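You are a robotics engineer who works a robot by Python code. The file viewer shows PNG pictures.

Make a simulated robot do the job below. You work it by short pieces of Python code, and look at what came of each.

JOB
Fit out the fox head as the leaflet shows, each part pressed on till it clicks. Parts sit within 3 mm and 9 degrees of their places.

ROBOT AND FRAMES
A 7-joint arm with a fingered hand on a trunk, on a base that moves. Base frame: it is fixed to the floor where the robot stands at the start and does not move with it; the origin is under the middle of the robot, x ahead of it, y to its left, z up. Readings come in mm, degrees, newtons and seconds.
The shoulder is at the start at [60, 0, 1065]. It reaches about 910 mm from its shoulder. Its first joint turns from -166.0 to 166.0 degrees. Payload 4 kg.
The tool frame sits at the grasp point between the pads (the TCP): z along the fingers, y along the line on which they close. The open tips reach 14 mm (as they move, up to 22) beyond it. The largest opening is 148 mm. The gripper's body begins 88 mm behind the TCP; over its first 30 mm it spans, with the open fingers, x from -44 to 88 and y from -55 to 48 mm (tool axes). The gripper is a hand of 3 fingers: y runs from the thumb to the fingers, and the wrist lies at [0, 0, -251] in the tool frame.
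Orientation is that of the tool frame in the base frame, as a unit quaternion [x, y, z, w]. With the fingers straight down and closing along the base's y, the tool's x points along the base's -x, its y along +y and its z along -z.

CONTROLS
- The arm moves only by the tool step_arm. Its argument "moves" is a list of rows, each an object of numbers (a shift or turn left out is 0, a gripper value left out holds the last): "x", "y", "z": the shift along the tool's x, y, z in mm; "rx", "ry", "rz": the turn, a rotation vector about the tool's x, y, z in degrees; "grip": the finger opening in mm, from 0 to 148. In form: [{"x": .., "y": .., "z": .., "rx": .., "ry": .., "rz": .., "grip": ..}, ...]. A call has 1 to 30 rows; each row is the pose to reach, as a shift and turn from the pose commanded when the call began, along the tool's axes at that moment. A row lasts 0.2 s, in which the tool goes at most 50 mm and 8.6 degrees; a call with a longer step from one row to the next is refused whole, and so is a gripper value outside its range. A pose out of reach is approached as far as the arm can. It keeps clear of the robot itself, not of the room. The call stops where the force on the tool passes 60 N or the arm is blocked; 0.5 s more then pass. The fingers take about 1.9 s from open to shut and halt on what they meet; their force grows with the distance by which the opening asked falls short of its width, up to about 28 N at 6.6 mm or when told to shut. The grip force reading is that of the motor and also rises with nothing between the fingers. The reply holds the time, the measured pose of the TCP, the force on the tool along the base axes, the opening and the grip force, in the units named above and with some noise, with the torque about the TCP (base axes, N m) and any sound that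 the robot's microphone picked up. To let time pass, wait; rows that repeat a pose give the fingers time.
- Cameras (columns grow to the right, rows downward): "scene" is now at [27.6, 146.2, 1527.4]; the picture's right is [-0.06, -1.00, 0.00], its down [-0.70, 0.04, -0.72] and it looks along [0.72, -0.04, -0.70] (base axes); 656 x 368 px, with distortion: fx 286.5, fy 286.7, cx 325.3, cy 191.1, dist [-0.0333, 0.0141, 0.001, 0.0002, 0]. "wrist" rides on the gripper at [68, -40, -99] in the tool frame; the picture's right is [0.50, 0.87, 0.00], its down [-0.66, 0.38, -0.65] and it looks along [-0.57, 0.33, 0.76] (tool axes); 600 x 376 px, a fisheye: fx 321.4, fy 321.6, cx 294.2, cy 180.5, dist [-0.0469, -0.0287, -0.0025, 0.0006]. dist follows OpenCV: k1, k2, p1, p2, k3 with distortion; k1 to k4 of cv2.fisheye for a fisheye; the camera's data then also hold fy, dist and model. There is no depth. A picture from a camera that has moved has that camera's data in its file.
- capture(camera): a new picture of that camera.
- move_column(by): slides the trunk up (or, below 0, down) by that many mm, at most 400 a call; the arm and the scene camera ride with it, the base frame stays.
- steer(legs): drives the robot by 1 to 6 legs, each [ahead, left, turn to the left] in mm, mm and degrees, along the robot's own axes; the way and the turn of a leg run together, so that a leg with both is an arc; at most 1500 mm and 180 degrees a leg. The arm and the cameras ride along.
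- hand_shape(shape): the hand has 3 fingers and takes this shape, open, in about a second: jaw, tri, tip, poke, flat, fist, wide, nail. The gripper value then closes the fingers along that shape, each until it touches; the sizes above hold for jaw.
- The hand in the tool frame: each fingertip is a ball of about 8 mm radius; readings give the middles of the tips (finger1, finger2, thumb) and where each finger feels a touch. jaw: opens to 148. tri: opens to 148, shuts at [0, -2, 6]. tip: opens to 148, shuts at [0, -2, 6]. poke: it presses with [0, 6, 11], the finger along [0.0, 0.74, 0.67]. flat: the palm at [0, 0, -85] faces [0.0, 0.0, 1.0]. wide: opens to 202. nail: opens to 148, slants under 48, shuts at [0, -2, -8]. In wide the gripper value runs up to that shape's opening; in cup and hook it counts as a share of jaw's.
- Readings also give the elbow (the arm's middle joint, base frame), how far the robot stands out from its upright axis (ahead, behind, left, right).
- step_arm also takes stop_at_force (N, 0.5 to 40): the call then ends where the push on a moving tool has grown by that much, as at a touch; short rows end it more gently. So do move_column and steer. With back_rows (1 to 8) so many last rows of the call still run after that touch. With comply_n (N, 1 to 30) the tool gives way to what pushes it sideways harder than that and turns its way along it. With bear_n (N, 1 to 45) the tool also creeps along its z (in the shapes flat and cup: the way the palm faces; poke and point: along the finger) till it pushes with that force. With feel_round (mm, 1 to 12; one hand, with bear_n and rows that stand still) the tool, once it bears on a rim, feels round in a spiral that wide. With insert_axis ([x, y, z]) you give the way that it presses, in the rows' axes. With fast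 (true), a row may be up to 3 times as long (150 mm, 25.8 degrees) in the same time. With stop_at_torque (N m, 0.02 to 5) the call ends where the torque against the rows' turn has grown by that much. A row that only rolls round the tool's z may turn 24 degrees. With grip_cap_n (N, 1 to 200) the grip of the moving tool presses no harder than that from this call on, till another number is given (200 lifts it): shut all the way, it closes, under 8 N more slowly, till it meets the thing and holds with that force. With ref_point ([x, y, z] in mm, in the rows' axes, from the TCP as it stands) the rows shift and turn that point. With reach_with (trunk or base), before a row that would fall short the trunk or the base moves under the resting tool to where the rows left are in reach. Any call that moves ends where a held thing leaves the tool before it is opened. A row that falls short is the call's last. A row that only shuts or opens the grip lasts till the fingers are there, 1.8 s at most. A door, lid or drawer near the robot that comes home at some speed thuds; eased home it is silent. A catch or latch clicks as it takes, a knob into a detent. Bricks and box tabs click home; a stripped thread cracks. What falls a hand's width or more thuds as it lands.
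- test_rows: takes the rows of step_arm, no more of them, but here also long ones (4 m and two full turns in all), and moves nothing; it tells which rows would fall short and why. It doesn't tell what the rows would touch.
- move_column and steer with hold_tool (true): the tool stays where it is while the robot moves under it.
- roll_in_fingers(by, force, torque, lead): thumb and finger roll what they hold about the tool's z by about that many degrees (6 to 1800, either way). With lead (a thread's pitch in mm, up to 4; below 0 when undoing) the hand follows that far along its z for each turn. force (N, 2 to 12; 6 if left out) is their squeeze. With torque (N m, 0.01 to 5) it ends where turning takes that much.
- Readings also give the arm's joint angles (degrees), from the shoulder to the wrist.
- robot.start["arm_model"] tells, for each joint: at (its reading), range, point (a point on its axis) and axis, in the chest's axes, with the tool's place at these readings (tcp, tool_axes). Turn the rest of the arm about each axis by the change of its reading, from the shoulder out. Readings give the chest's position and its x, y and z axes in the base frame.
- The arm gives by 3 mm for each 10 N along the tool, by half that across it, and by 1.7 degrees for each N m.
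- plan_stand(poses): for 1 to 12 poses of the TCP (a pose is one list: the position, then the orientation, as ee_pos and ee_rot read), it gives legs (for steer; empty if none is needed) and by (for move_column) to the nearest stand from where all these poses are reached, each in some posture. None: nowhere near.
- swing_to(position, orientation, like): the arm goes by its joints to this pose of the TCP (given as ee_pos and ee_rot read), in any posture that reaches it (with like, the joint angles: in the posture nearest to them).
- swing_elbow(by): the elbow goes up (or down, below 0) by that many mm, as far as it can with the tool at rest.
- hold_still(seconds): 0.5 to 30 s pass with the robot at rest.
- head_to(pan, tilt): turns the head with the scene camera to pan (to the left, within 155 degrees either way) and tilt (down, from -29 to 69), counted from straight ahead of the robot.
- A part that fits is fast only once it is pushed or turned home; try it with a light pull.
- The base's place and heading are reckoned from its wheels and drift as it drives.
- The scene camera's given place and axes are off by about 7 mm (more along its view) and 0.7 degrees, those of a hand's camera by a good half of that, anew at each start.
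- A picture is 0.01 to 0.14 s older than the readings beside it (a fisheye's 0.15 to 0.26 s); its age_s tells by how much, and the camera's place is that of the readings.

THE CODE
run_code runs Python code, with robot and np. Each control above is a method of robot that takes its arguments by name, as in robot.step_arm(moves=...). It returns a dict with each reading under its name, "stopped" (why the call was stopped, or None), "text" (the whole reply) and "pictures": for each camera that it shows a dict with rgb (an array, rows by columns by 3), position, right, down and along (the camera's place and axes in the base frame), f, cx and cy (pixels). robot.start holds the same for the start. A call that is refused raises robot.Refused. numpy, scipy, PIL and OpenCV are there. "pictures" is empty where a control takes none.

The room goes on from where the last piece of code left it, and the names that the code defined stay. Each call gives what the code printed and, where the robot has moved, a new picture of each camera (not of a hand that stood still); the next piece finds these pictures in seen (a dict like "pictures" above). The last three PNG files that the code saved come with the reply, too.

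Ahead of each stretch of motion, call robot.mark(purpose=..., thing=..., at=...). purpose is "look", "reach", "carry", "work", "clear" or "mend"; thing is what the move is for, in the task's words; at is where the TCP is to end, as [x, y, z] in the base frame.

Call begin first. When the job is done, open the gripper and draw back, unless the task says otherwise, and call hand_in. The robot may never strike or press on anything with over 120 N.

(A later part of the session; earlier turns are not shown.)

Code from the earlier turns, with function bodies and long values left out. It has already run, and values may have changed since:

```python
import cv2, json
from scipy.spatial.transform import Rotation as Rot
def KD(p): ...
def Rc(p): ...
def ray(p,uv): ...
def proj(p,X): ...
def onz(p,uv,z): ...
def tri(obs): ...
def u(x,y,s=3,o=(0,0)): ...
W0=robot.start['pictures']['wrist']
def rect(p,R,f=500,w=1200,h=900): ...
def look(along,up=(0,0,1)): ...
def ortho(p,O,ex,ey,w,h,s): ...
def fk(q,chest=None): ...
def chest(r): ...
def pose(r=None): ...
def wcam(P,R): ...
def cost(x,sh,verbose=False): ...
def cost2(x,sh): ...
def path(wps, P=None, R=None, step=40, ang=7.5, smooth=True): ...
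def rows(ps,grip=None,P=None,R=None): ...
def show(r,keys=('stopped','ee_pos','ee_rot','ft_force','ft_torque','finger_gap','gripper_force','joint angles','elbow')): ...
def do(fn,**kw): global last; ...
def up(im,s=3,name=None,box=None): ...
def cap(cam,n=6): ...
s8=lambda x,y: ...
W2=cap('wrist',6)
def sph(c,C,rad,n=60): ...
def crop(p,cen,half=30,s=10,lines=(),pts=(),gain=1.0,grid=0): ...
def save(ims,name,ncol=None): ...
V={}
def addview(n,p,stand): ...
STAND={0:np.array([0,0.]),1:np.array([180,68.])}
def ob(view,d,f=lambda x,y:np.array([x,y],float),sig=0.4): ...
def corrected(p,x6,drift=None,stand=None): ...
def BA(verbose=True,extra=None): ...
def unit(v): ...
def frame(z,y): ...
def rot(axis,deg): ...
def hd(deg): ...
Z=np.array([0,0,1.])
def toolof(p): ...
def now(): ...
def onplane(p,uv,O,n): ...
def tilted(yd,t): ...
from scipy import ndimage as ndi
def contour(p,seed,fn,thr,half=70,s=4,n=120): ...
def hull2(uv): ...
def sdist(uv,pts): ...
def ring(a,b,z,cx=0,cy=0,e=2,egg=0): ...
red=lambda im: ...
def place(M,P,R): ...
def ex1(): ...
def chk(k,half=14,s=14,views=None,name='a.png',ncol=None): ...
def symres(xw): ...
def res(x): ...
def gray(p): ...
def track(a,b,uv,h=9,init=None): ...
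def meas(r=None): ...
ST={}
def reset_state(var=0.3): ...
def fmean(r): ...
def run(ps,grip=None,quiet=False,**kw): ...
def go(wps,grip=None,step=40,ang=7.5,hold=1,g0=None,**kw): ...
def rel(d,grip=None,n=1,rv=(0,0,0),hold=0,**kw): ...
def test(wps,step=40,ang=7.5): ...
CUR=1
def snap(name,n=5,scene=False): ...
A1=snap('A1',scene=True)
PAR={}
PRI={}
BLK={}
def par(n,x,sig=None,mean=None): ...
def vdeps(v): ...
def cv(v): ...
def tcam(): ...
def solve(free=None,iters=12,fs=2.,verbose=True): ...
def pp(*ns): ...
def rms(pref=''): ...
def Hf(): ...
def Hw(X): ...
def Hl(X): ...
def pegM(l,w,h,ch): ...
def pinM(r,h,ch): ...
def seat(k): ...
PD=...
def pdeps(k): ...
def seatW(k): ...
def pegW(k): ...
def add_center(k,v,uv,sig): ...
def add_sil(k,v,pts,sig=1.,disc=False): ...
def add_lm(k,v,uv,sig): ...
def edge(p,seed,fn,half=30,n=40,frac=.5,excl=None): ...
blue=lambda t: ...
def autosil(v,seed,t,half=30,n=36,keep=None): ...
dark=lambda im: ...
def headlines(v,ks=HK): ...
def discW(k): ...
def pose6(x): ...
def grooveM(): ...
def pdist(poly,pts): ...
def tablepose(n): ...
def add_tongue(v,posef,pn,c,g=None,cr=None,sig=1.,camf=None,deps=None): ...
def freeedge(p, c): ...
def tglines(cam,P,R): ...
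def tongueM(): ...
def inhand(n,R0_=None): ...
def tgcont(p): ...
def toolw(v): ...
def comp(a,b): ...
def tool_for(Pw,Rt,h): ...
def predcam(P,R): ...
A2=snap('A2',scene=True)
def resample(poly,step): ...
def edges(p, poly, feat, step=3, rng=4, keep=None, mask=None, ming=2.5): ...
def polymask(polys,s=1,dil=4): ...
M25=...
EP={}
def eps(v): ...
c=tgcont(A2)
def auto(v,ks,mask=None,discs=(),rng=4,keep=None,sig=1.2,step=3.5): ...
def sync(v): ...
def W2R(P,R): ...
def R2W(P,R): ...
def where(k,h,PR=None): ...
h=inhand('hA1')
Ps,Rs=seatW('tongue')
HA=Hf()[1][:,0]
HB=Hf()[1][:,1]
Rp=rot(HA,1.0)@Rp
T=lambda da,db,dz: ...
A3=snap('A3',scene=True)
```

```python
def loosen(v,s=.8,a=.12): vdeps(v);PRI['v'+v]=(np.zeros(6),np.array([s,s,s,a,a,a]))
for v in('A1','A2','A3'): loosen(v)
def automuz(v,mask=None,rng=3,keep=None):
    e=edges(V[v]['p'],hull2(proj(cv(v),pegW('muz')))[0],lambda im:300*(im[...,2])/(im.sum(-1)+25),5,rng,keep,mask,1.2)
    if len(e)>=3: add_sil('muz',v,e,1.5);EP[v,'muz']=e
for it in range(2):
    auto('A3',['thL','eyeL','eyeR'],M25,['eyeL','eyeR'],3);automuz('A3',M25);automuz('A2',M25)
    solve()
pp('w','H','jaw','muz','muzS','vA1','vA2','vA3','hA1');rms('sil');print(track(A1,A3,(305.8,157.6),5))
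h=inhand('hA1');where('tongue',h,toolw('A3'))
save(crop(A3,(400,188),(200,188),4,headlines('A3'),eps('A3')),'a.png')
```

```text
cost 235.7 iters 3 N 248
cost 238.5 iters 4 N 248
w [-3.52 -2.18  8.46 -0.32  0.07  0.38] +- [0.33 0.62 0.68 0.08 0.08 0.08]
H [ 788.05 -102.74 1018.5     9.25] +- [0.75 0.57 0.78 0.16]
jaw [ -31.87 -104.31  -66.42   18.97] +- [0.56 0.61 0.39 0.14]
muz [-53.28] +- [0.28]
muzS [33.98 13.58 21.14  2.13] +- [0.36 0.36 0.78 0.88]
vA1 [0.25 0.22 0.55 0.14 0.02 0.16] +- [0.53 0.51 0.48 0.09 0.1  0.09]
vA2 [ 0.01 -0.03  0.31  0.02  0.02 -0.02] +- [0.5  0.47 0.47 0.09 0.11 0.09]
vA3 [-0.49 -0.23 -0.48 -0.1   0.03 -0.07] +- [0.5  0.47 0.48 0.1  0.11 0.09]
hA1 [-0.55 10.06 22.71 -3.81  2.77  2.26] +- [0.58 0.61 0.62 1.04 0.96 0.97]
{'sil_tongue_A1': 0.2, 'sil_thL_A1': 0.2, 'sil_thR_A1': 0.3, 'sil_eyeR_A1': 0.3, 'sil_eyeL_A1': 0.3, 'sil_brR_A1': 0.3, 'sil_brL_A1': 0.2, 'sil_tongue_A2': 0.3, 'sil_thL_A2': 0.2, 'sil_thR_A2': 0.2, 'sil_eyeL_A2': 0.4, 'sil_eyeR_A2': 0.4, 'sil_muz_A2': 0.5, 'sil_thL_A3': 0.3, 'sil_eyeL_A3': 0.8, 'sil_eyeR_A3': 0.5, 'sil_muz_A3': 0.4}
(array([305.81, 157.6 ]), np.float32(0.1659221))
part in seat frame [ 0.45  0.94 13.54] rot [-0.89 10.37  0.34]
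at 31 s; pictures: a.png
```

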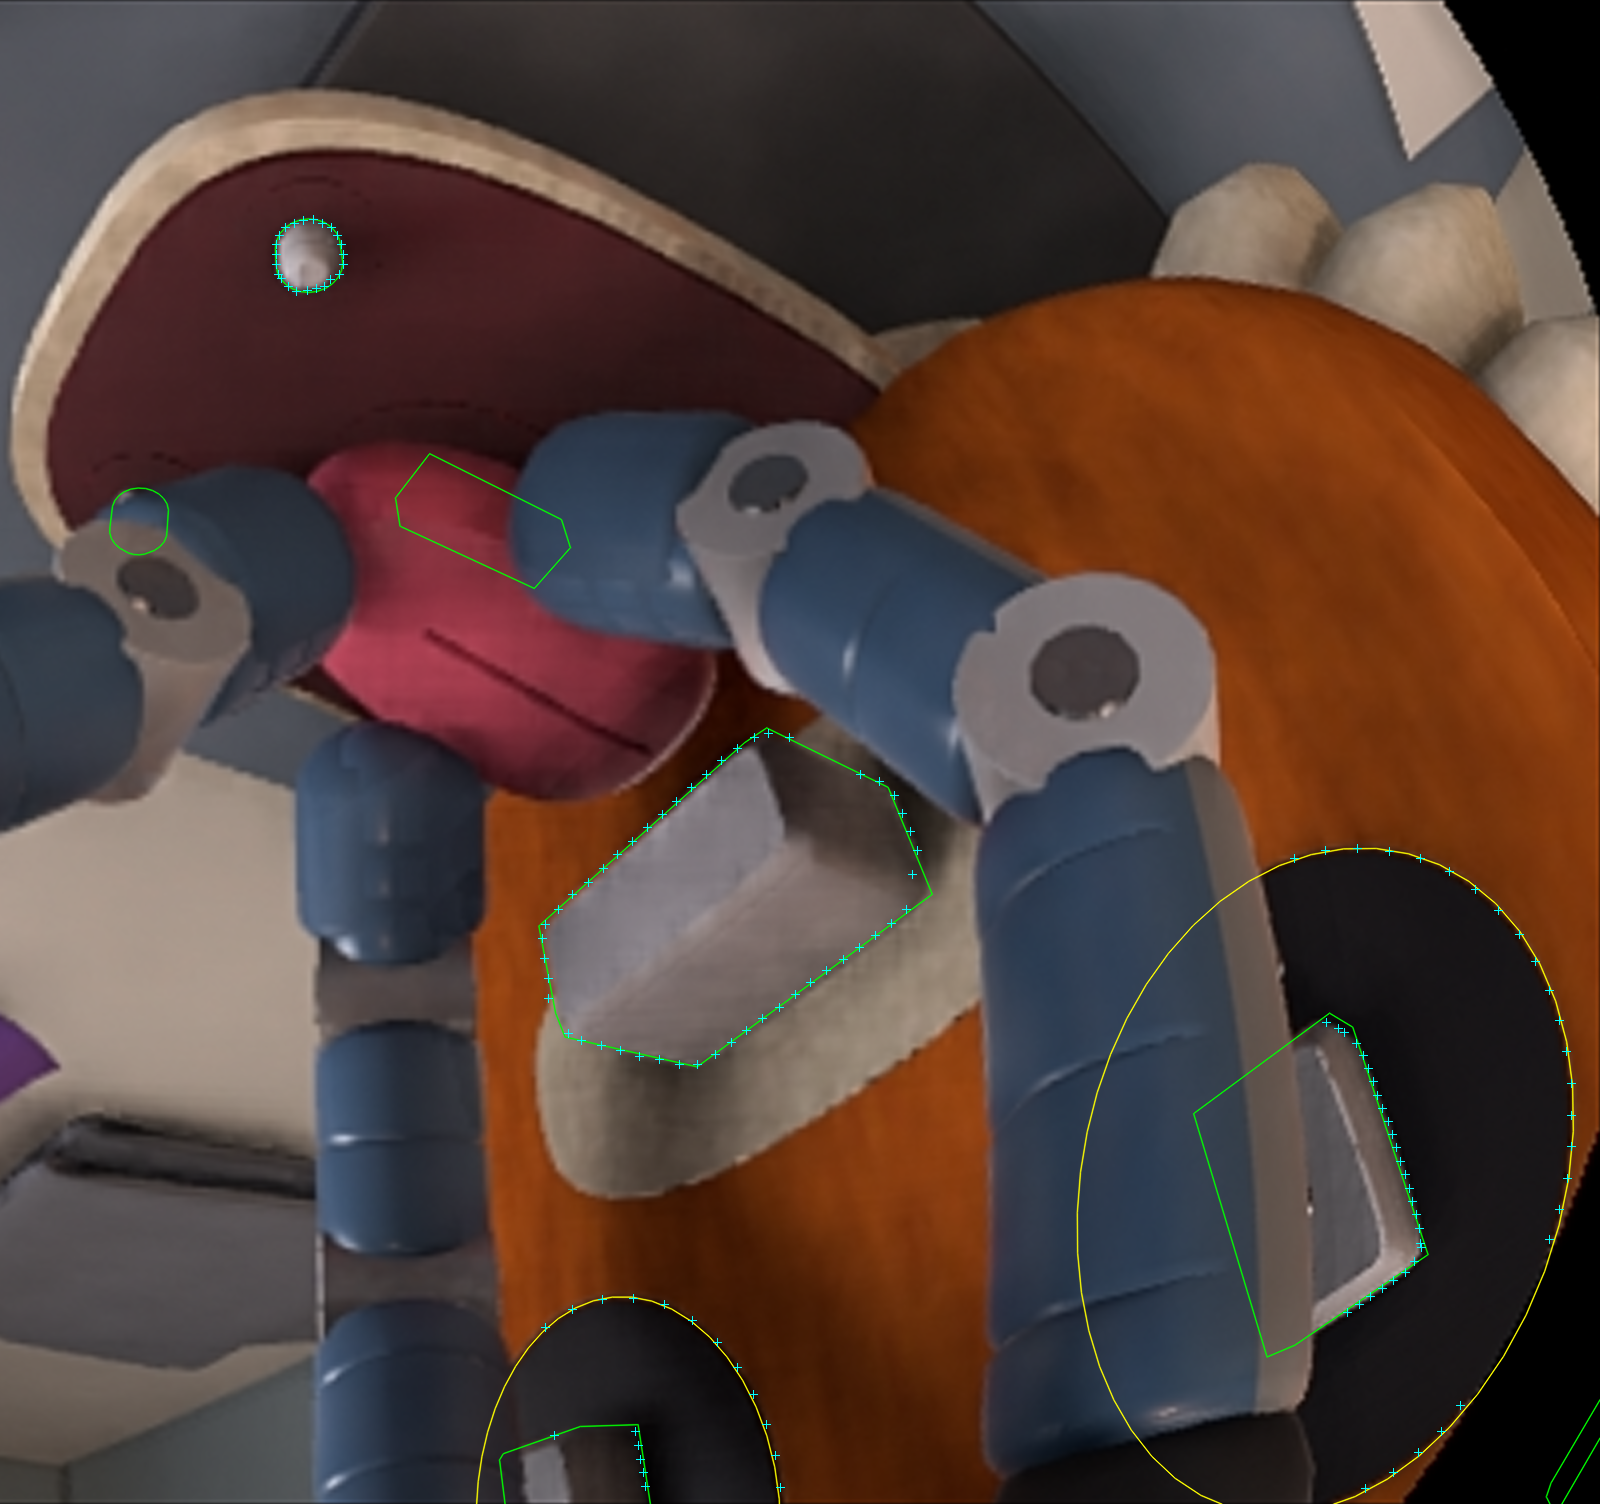

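```python
sync('A3');Ps,Rs=seatW('tongue');HA=Hf()[1][:,0];HB=Hf()[1][:,1]
robot.mark(purpose='work',thing='tongue',at=T(0.7,0,0)[0].tolist())
r=go([T(0.7,0,10),T(0.7,0,-1)],step=2,hold=0,stop_at_force=2.5)
where('tongue',h)
A4=snap('A4',3)
save([crop(p,(320,150),(80,80),5,tglines(tcam(),*h),gain=1.3) for p in (A3,A4)],'a.png')
```

```text
{'stopped': "stopped in row 7: the force on the tool changed by as much as was asked; the commanded pose now lies on the row's line, as far along as the tool got", 'ee_pos': [744.8, -109.3, 941.4], 'ee_rot': [0.634, 0.772, 0.03, 0.048], 'ft_force': [-0.8, -0.5, 0.4], 'ft_torque': [0.03, 0.06, 0.0], 'finger_gap': 24.8, 'gripper_force': 4.3, 'joint angles': [-108.6, -54.8, -109.5, 87.8, -55.3, 69.5, 3.9], 'elbow': [402.0, -157.2, 1247.5]}
['touch: [[13.6, 10.6, 12.7], [-13.4, 9.8, 13.7], [1.2, -11.9, 9.8]]', "joints allow a turn about the tool's z of: [190.0, -180.0]", "stopped in row 7: the force on the tool changed by as much as was asked; the commanded pose now lies on the row's line, as far along as the tool got"]
err [ 0.14 -0.51  6.12] [-0.04  0.19 -0.29] tips [[18.1, 7.9, 5.8], [-18.2, 7.2, 4.6], [-1.0, -16.0, 3.6]]
part in seat frame [-0.67  0.59  5.07] rot [-0.99 10.06 -0.11]
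at 33 s; pictures: scene, wrist, a.png
```

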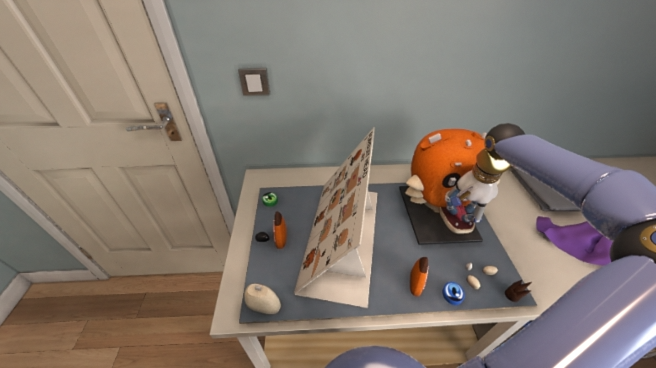

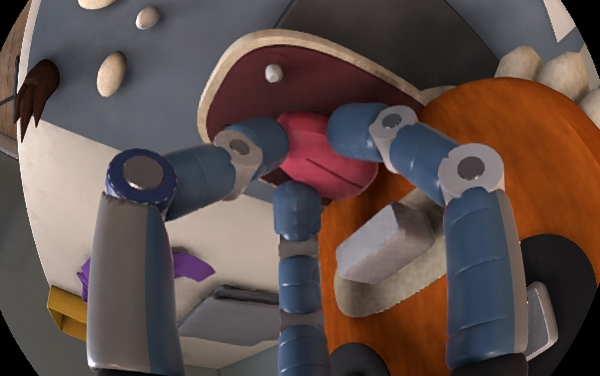

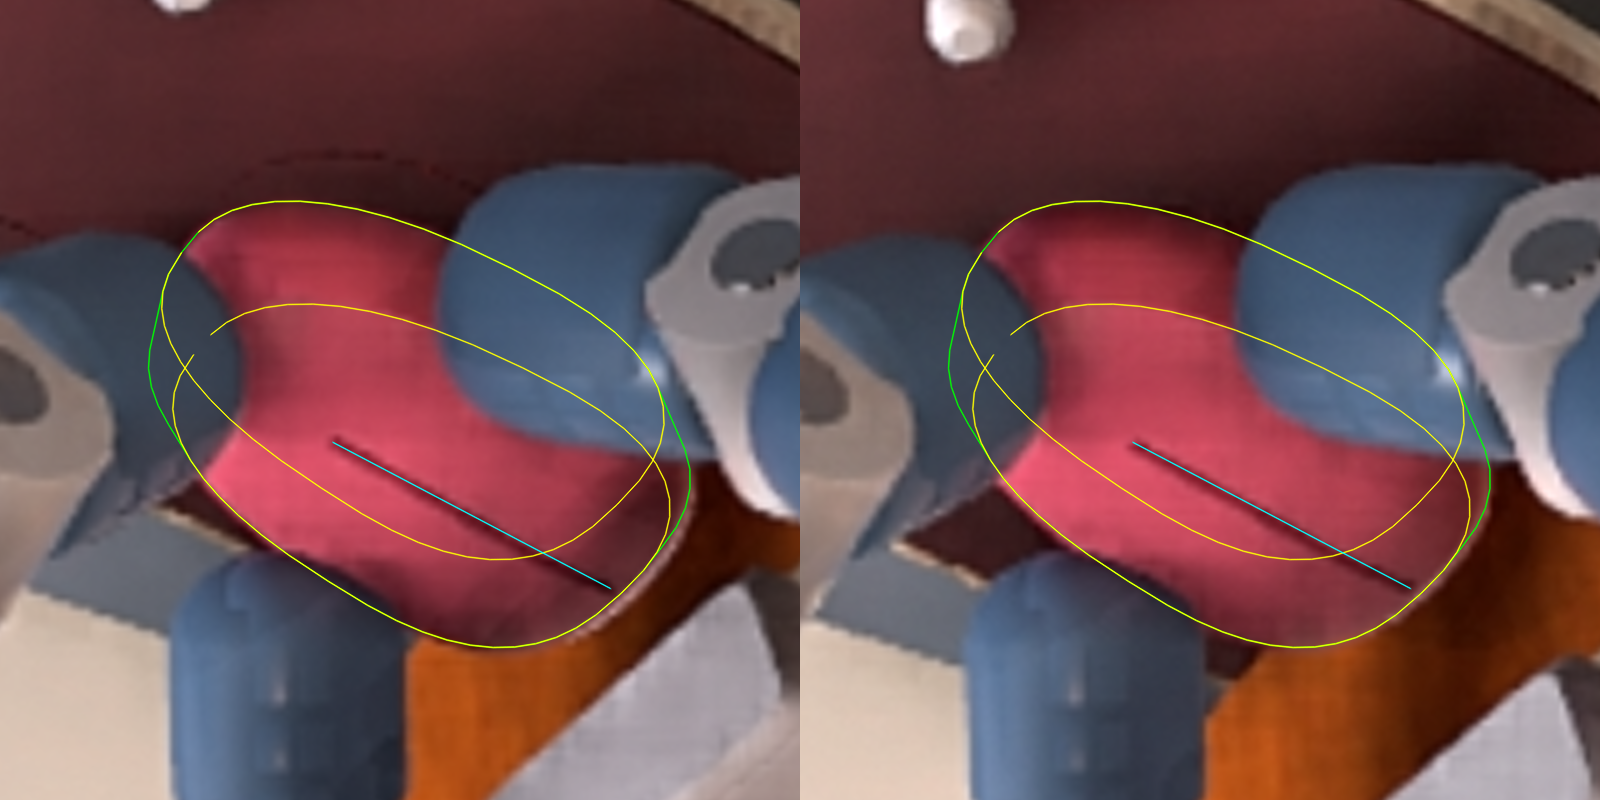

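```python
r=rel(-Z*10+HA*0.5,n=8,stop_at_force=14)
where('tongue',h)
A5=snap('A5',3)
save([crop(p,(320,150),(80,80),5,tglines(tcam(),*h),gain=1.3) for p in (A4,A5)],'a.png')
```

```text
{'stopped': None, 'ee_pos': [746.2, -108.7, 934.2], 'ee_rot': [0.634, 0.771, 0.031, 0.049], 'ft_force': [-2.3, 0.2, 8.7], 'ft_torque': [0.05, 0.1, 0.03], 'finger_gap': 26.3, 'gripper_force': 5.1, 'joint angles': [-108.8, -55.3, -109.9, 88.2, -55.8, 68.8, 4.3], 'elbow': [405.4, -158.5, 1246.0]}
['touch: [[14.3, 10.1, 11.9], [-15.0, 9.9, 12.7], [0.0, -10.3, 7.8]]', "joints allow a turn about the tool's z of: [180.0, -180.0]", 'heard: snap']
err [0.21 0.7  2.95] [-0.11 -0.    0.02] tips [[17.4, 8.1, 4.9], [-19.0, 8.2, 5.3], [-0.3, -14.9, 2.9]]
part in seat frame [-1.49 -0.02 -1.98] rot [-0.89 10.04 -0.08]
at 35 s; pictures: scene, wrist, a.png
```

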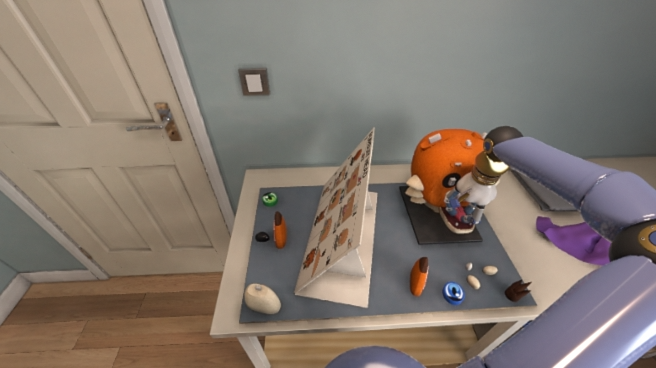

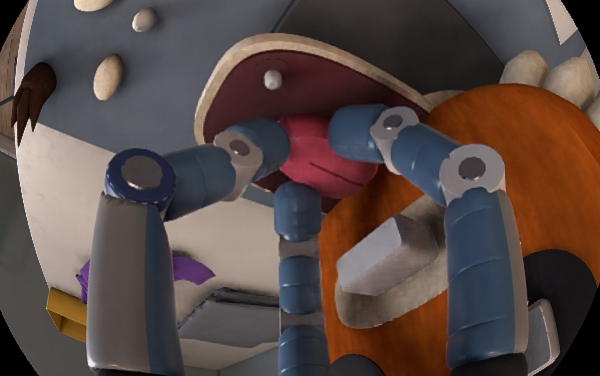

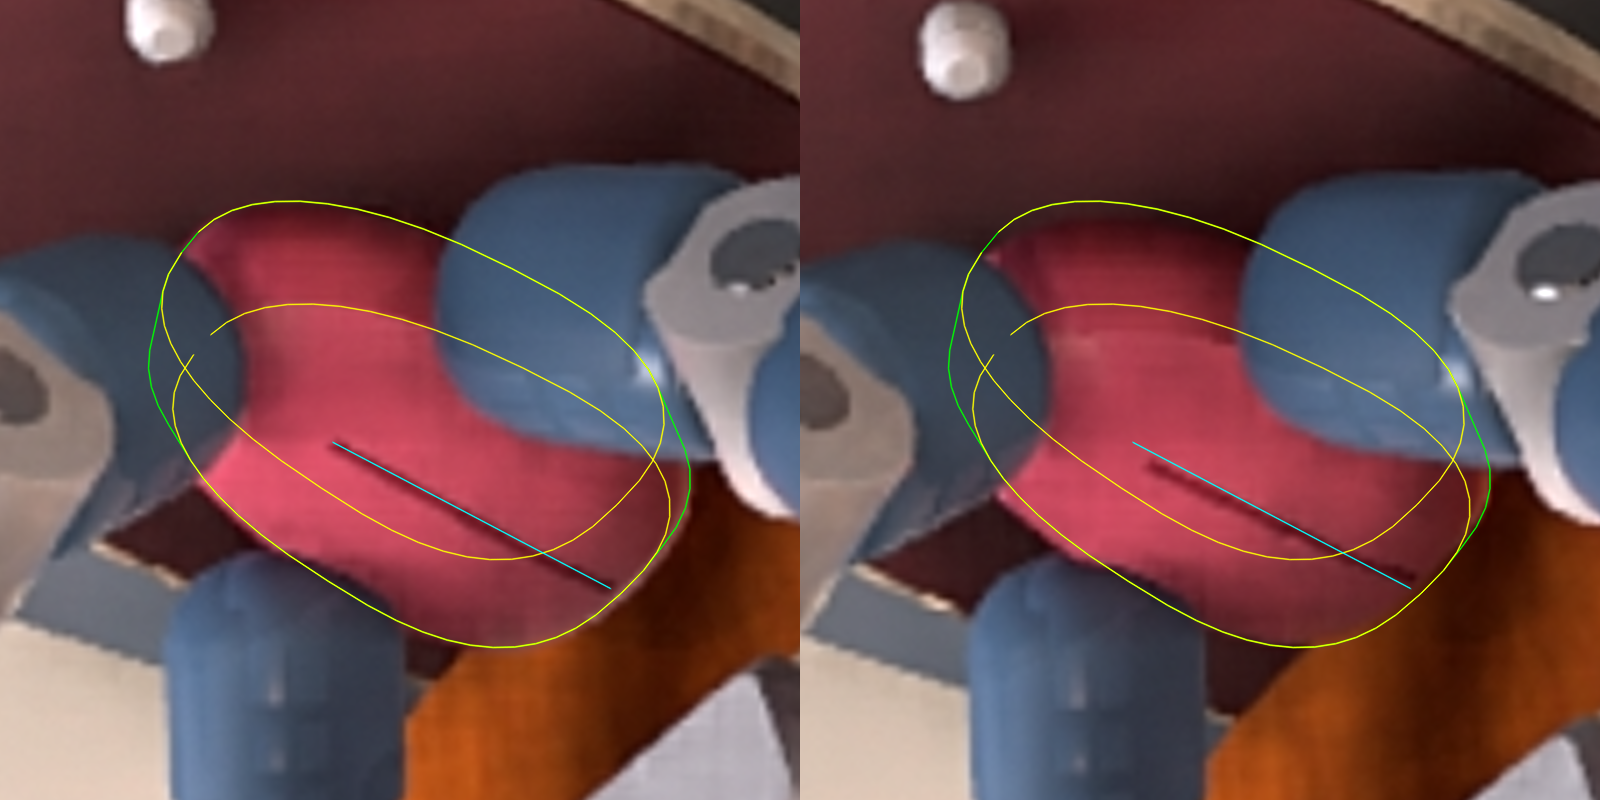

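```python
robot.mark(purpose='work',thing='tongue',at=(ST['P']+Z*4.5).tolist())
r=rel(Z*4.8,n=3,hold=2)
A6=snap('A6',3);loosen('A6',1.2,.2)
auto('A6',['thL'],M25,['eyeL'],4);automuz('A6',M25,4);solve(['vA6'])
save([crop(A6,(320,150),(100,100),5,tglines(cv('A6'),*seatW('tongue'))+headlines('A6'),gain=1.3)],'a.png')
```

```text
{'stopped': None, 'ee_pos': [746.2, -109.2, 935.7], 'ee_rot': [0.635, 0.771, 0.03, 0.047], 'ft_force': [-2.2, 0.1, 1.8], 'ft_torque': [-0.02, 0.07, -0.01], 'finger_gap': 25.1, 'gripper_force': 10.7, 'joint angles': [-108.8, -55.2, -109.8, 87.9, -55.6, 69.1, 4.1], 'elbow': [402.6, -156.8, 1248.1]}
['mean force: [-1.23, 0.11, 2.03]', 'touch: [[15.0, 10.5, 14.6], [-14.2, 9.8, 14.1], [1.2, -10.8, 7.0]]', "joints allow a turn about the tool's z of: [180.0, -180.0]"]
err [0.89 0.01 0.18] [-0.03  0.16 -0.06] tips [[18.0, 8.2, 6.4], [-18.3, 6.6, 6.5], [-0.2, -14.7, 3.4]]
cost 12.1 iters 3 N 6
at 36 s; pictures: scene, wrist, a.png
```

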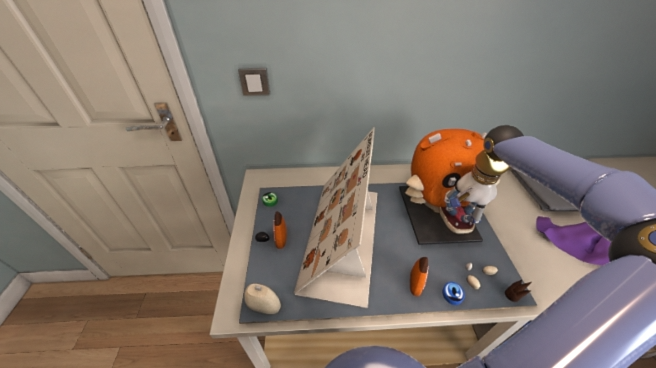

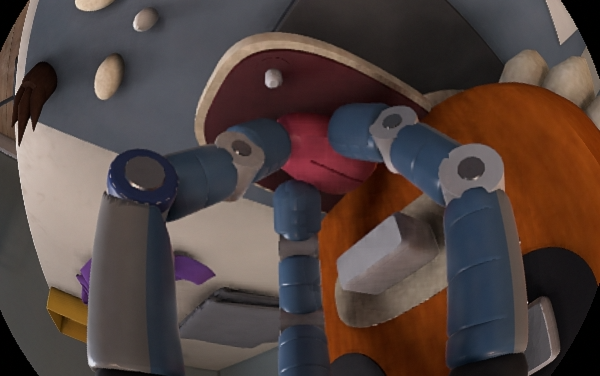

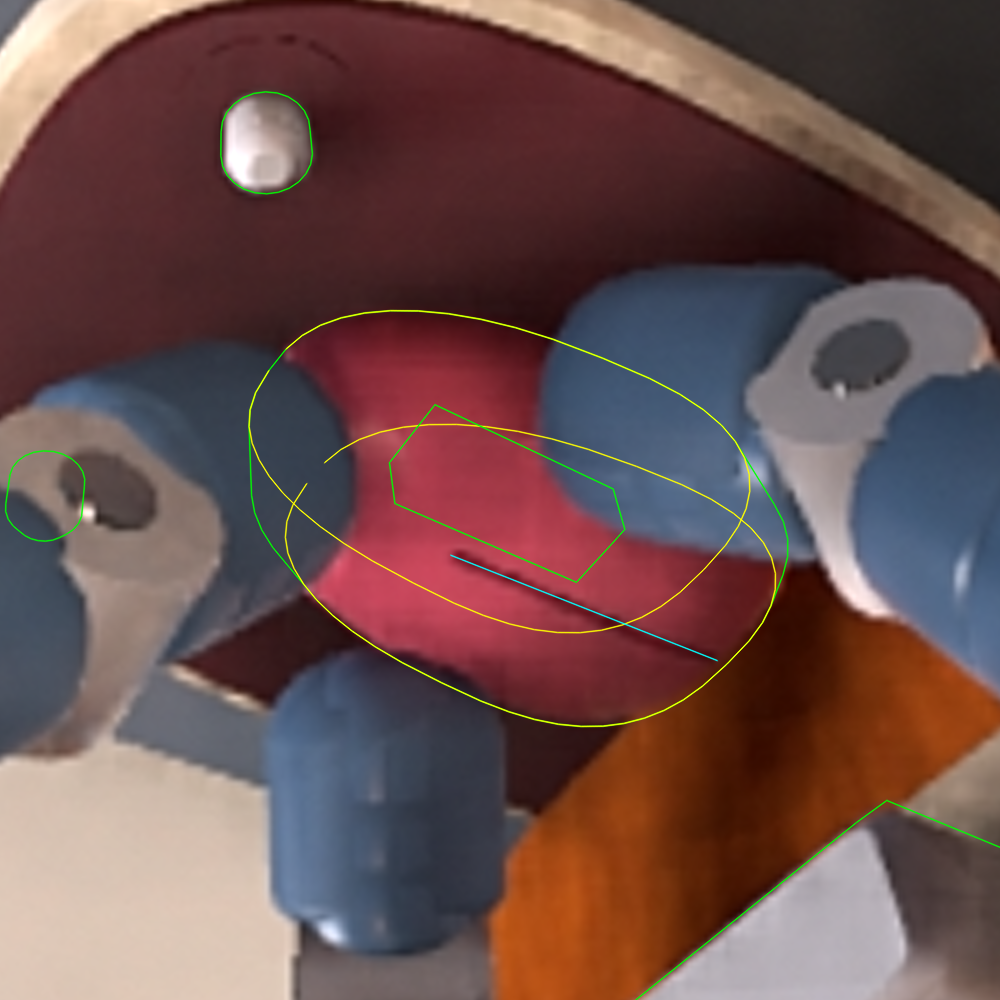

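```python
r=rel(Z*2.5,n=2,hold=2)
A7=snap('A7',3)
ims=[crop(V[v]['p'],proj(cv(v),PAR['Lptooth']),h_,s_,gain=1.2,grid=10) for v,h_,s_ in (('A1',20,11),('A3',20,11),('A6',20,11),('S2',10,22),('S1',10,22),('W0',10,22))]
ims+=[crop(W2,(228,81),20,11,gain=1.6,grid=10),crop(A7,(320,150),55,4,tglines(cv('A6'),*seatW('tongue')))]
save(ims,'a.png',4);print(PAR['Lptooth'],Hl(PAR['Lptooth']))
```

```text
{'stopped': None, 'ee_pos': [746.6, -110.4, 935.5], 'ee_rot': [0.635, 0.771, 0.03, 0.047], 'ft_force': [0.3, 0.1, -4.4], 'ft_torque': [-0.04, 0.07, 0.01], 'finger_gap': 25.1, 'gripper_force': 11.9, 'joint angles': [-108.7, -55.1, -109.7, 87.9, -55.5, 69.2, 4.1], 'elbow': [402.6, -156.8, 1248.1]}
['mean force: [-0.72, -0.22, -4.11]', 'touch: [[15.1, 11.0, 13.7], [-15.3, 9.8, 14.3], [0.7, -11.5, 9.1]]', "joints allow a turn about the tool's z of: [180.0, -180.0]"]
err [-0.2   0.02 -2.05] [ 0.07  0.12 -0.01] tips [[19.9, 8.1, 6.3], [-17.2, 6.4, 5.5], [0.6, -13.0, 1.5]]
[ 652.93 -146.09  818.39] [-140.34  -21.07 -200.11]
at 37 s; pictures: scene, wrist, a.png
```

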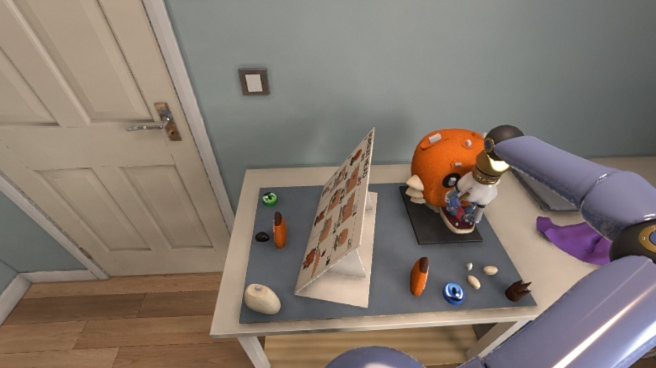

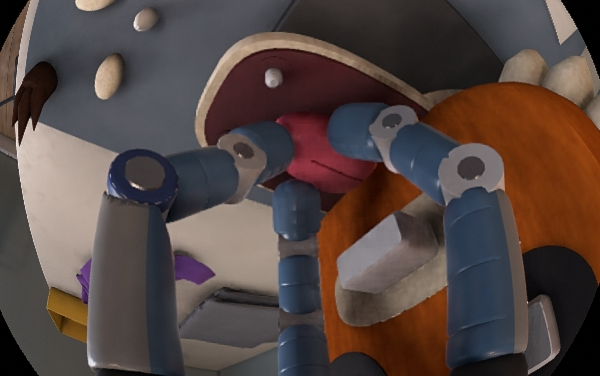

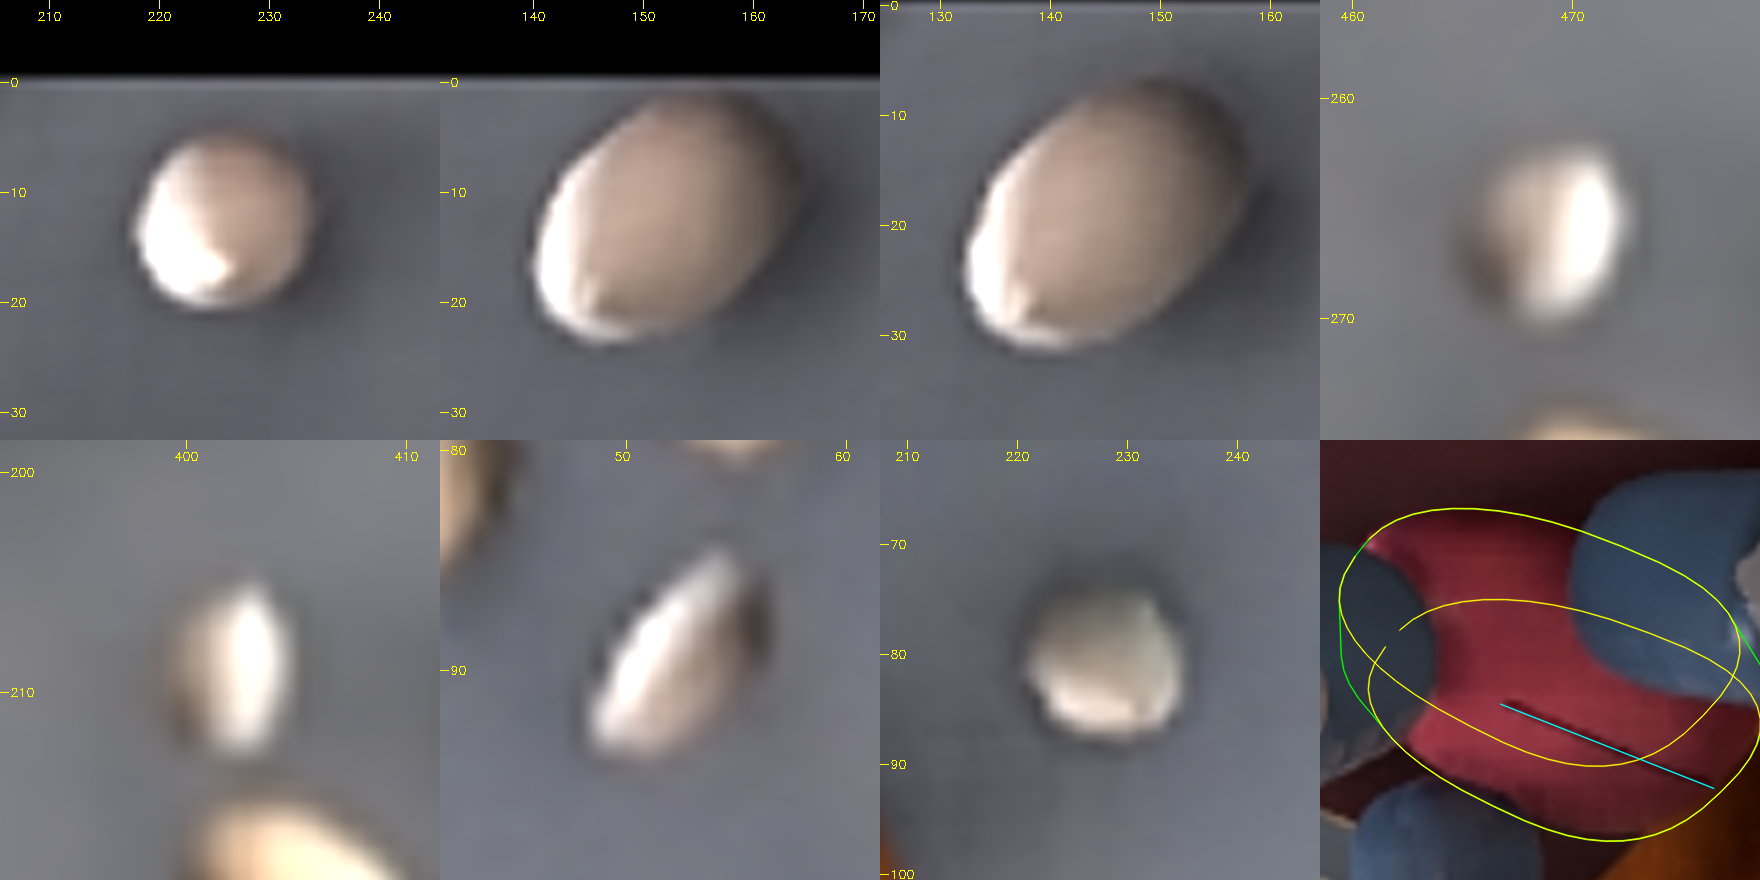

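```python
warm=lambda im:200*(im[...,0]-im[...,2])/(im.sum(-1)+25)
par('toM',[7,7.7,7.3,5.5,2.5,29],[1,1,1,1.5,1.5,4])
def toothM():
    s=PAR['toM'];return np.vstack([ring(r,r,z*s[5]) for r,z in zip(list(s[:5])+[.3],(0,.25,.5,.75,.93,1))])[::2]
PARTS={}
def add_part(name,v,modelf,posef,deps,feat,rng=4,step=3,keep=None,mask=None,sig=1.,cam=None,ming=1.0,pts=None):
    camf=(lambda:cv(v)) if cam is None else cam
    e=edges(V[v]['p'],hull2(proj(camf(),place(modelf(),*posef())))[0],feat,step,rng,keep,mask,ming) if pts is None else np.array(pts,float)
    PARTS[name,v]=(modelf,posef,camf,e)
    if len(e)<3: print('no edges',name,v);return
    BLK['p_%s_%s'%(name,v)]=((vdeps(v) if cam is None else ['w'])+deps,lambda:sdist(proj(camf(),place(modelf(),*posef())),e)/sig)
def showpart(name,views,file='a.png',size=440,ncol=4,gain=1.3,extra=None):
    ims=[]
    for v in views:
        m,p,c,e=PARTS[name,v];uv=proj(c(),place(m(),*p()));half=int(np.ceil((uv.max(0)-uv.min(0)).max()*.65+3))
        ims.append(crop(V[v]['p'],(uv.max(0)+uv.min(0))/2,half,size/2/half,[hull2(uv)[0]]+(extra(c(),*p()) if extra else []),e,gain));cv2.putText(ims[-1],v,(5,20),0,.6,(255,255,255),1)
    save(ims,file,ncol)
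par('to1',[653,-146,0],[20,20,1]);par('to2',[*onz(cv('W2'),(228.5,80),818)[:2],0],[20,20,1]);print(PAR['to2'])
for k in [k for k in BLK if k.startswith('l_ptooth')]: del BLK[k]
for it in range(3):
    for v in('A1','A3','A6','S2','S1','W0'): add_part('to1',v,toothM,lambda:tablepose('to1'),['to1','toM'],warm,3 if v[0]=='A' else 2,2.5,sig=1 if v[0]=='A' else 1.2)
    add_part('to2','W2',toothM,lambda:tablepose('to2'),['to2','toM'],warm,3,2.5,sig=2)
    solve(['to1','toM','to2'])
pp('to1','toM','to2');print(Hl(tablepose('to1')[0]));PARTS['to1','W2']=PARTS['to2','W2'];showpart('to1',['A1','A3','A6','S2','S1','W0','W2'])
```

```text
[770.82 424.55   0.  ]
Traceback (most recent call last):
  File "code47", line 22, in <module>
    for v in('A1','A3','A6','S2','S1','W0'): add_part('to1',v,toothM,lambda:tablepose('to1'),['to1','toM'],warm,3 if v[0]=='A' else 2,2.5,sig=1 if v[0]=='A' else 1.2)
                                             ~~~~~~~~^^^^^^^^^^^^^^^^^^^^^^^^^^^^^^^^^^^^^^^^^^^^^^^^^^^^^^^^^^^^^^^^^^^^^^^^^^^^^^^^^^^^^^^^^^^^^^^^^^^^^^^^^^^^^^^^^
  File "code47", line 9, in add_part
    e=edges(V[v]['p'],hull2(proj(camf(),place(modelf(),*posef())))[0],feat,step,rng,keep,mask,ming) if pts is None else np.array(pts,float)
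      ~~~~~^^^^^^^^^^^^^^^^^^^^^^^^^^^^^^^^^^^^^^^^^^^^^^^^^^^^^^^^^^^^^^^^^^^^^^^^^^^^^^^^^^^^^^^^
  File "code39", line 8, in edges
    F=feat(p['rgbf']).astype(np.float32);P,N=resample(poly,step);ts=np.arange(-rng-1,rng+1.01,.25);out=[]
           ~^^^^^^^^
KeyError: 'rgbf'
at 37 s; pictures: none, as the robot has not moved
```

```python
W0['rgbf']=W0['rgb'].astype(np.float32)
for it in range(3):
    for v in('A1','A3','A6','S2','S1','W0'): add_part('to1',v,toothM,lambda:tablepose('to1'),['to1','toM'],warm,3 if v[0]=='A' else 2,2.5,sig=1 if v[0]=='A' else 1.2)
    add_part('to2','W2',toothM,lambda:tablepose('to2'),['to2','toM'],warm,3,2.5,sig=2)
    solve(['to1','toM','to2'])
pp('to1','toM','to2');print(Hl(tablepose('to1')[0]));PARTS['to1','W2']=PARTS['to2','W2'];showpart('to1',['A1','A3','A6','S2','S1','W0','W2'])
```

```text
cost 20.4 iters 5 N 12
cost 41.3 iters 5 N 12
cost 51.4 iters 2 N 12
to1 [ 652.71 -144.68   -0.02] +- [0.14 0.32 1.  ]
toM [ 5.26  7.7   7.84  4.63  2.33 29.29] +- [0.4  0.22 0.2  1.41 0.74 1.81]
to2 [769.93 424.02   0.  ] +- [0.86 0.96 1.  ]
[-140.32  -19.64 -210.5 ]
at 37 s; pictures: a.png
```

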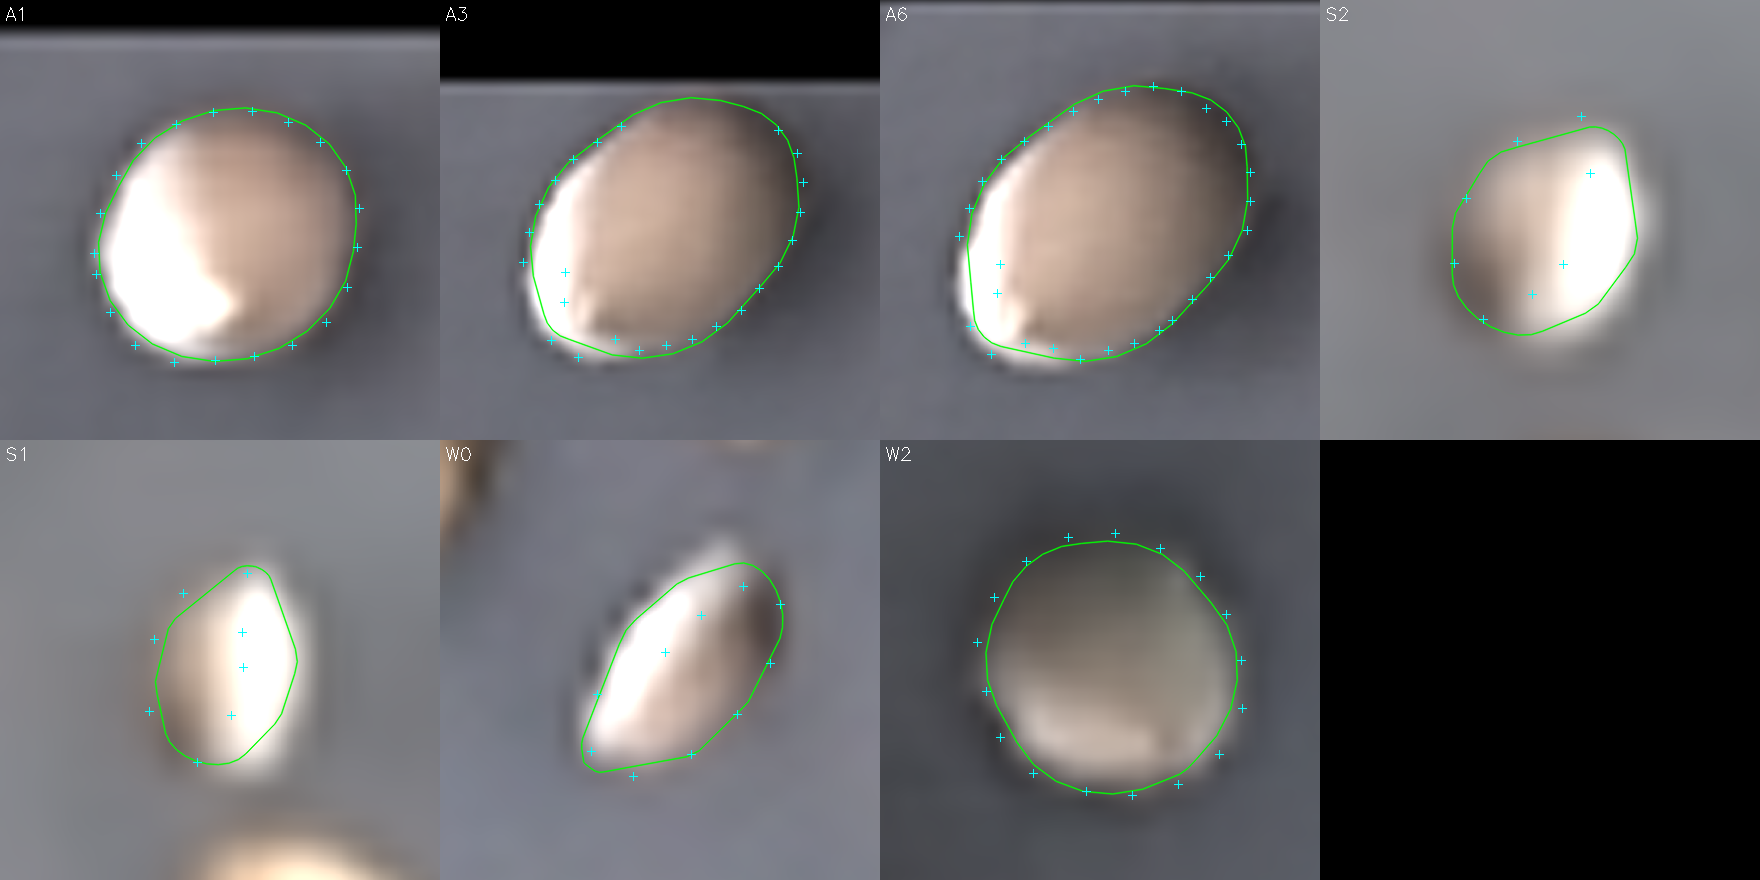

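```python
c=tcam();print(c['position'])
for g,pip,dip in ((82,(224,497),(281,263)),(49.5,(224,497),(474,344)),(35.8,(296,498),(574,381)),(30.1,(329,500),(623,405)),(24.7,(374,506),(655,408)),(16,(431,515),(717,440))):
    print(g,onplane(c,u(*pip),[11.5,0,0],np.array([1,0,0.])),onplane(c,u(*dip),[10,0,0],np.array([1,0,0.])))
jo=np.array([u(*q) for q in ((1250,185),(1150,118),(1050,70),(990,62),(940,80),(890,140),(862,200),(865,245),(900,295),(960,335))])
print(Hl(onz(cv('A1'),jo,912))[:,:2].round())
par('brM',[17,10,.5,1.0,.8,13],[4,3,.3,.1,.2,4])
def browM():
    a,b,_,k1,k2,H=PAR['brM'];k0=PAR['brM'][2]+.4
    return np.vstack([ring(a*k,b*k,z*H) for k,z in((k0,0),(1,.25),(.97,.5),(k2,.78),(.45,.95),(.05,1))])[::2]
par('br1',[*PAR['Lpbr1'][:2],25]);par('br2',[*PAR['Lpbr2'][:2],100])
for k in [k for k in BLK if k.startswith('l_pbr')]: del BLK[k]
lum=lambda im:50*np.log(im[...,0]+5)+.4*warm(im)
for it in range(4):
    for v in('A1','A2','A3','A6','S2','S1','W0'): add_part('br2',v,browM,lambda:tablepose('br2'),['br2','brM'],lum,4 if v[0]=='A' else 2,3,sig=1)
    for v in('S2','S1','W0','A3','A6'): add_part('br1',v,browM,lambda:tablepose('br1'),['br1','brM'],lum,4 if v[0]=='A' else 2,3,sig=1)
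    solve(['br1','br2','brM'],verbose=False)
pp('br1','br2','brM');showpart('br2',['A1','A2','A3','A6','S2','S1','W0']);showpart('br1',['S2','S1','W0','A6'],'b.png')
```

```text
[ 62.78 -40.9  -91.87]
82 [ 11.5  -64.11 -49.03] [ 10.   -76.27 -18.77]
49.5 [ 11.5  -64.11 -49.03] [ 10.   -53.65 -18.66]
35.8 [ 11.5  -59.01 -46.19] [ 10.   -43.32 -17.82]
30.1 [ 11.5  -56.64 -45.03] [ 10.   -38.09 -18.25]
24.7 [ 11.5  -53.3  -43.76] [ 10.   -35.1  -16.64]
16 [ 11.5  -49.04 -42.31] [ 10.   -28.43 -17.41]
[[  2.  41.]
 [-35.  40.]
 [-65.  37.]
 [-79.  31.]
 [-86.  21.]
 [-89.   2.]
 [-87. -16.]
 [-80. -26.]
 [-64. -35.]
 [-43. -39.]]
no edges br1 A3
br1 [ 606.15 -147.37   32.1 ] +- [0.6  0.39 3.23]
br2 [ 647.31 -202.99   99.2 ] +- [0.1  0.29 0.93]
brM [19.16 11.09  0.18  1.    0.74 23.65] +- [0.22 0.12 0.13 0.1  0.03 1.17]
at 37 s; pictures: a.png, b.png
```

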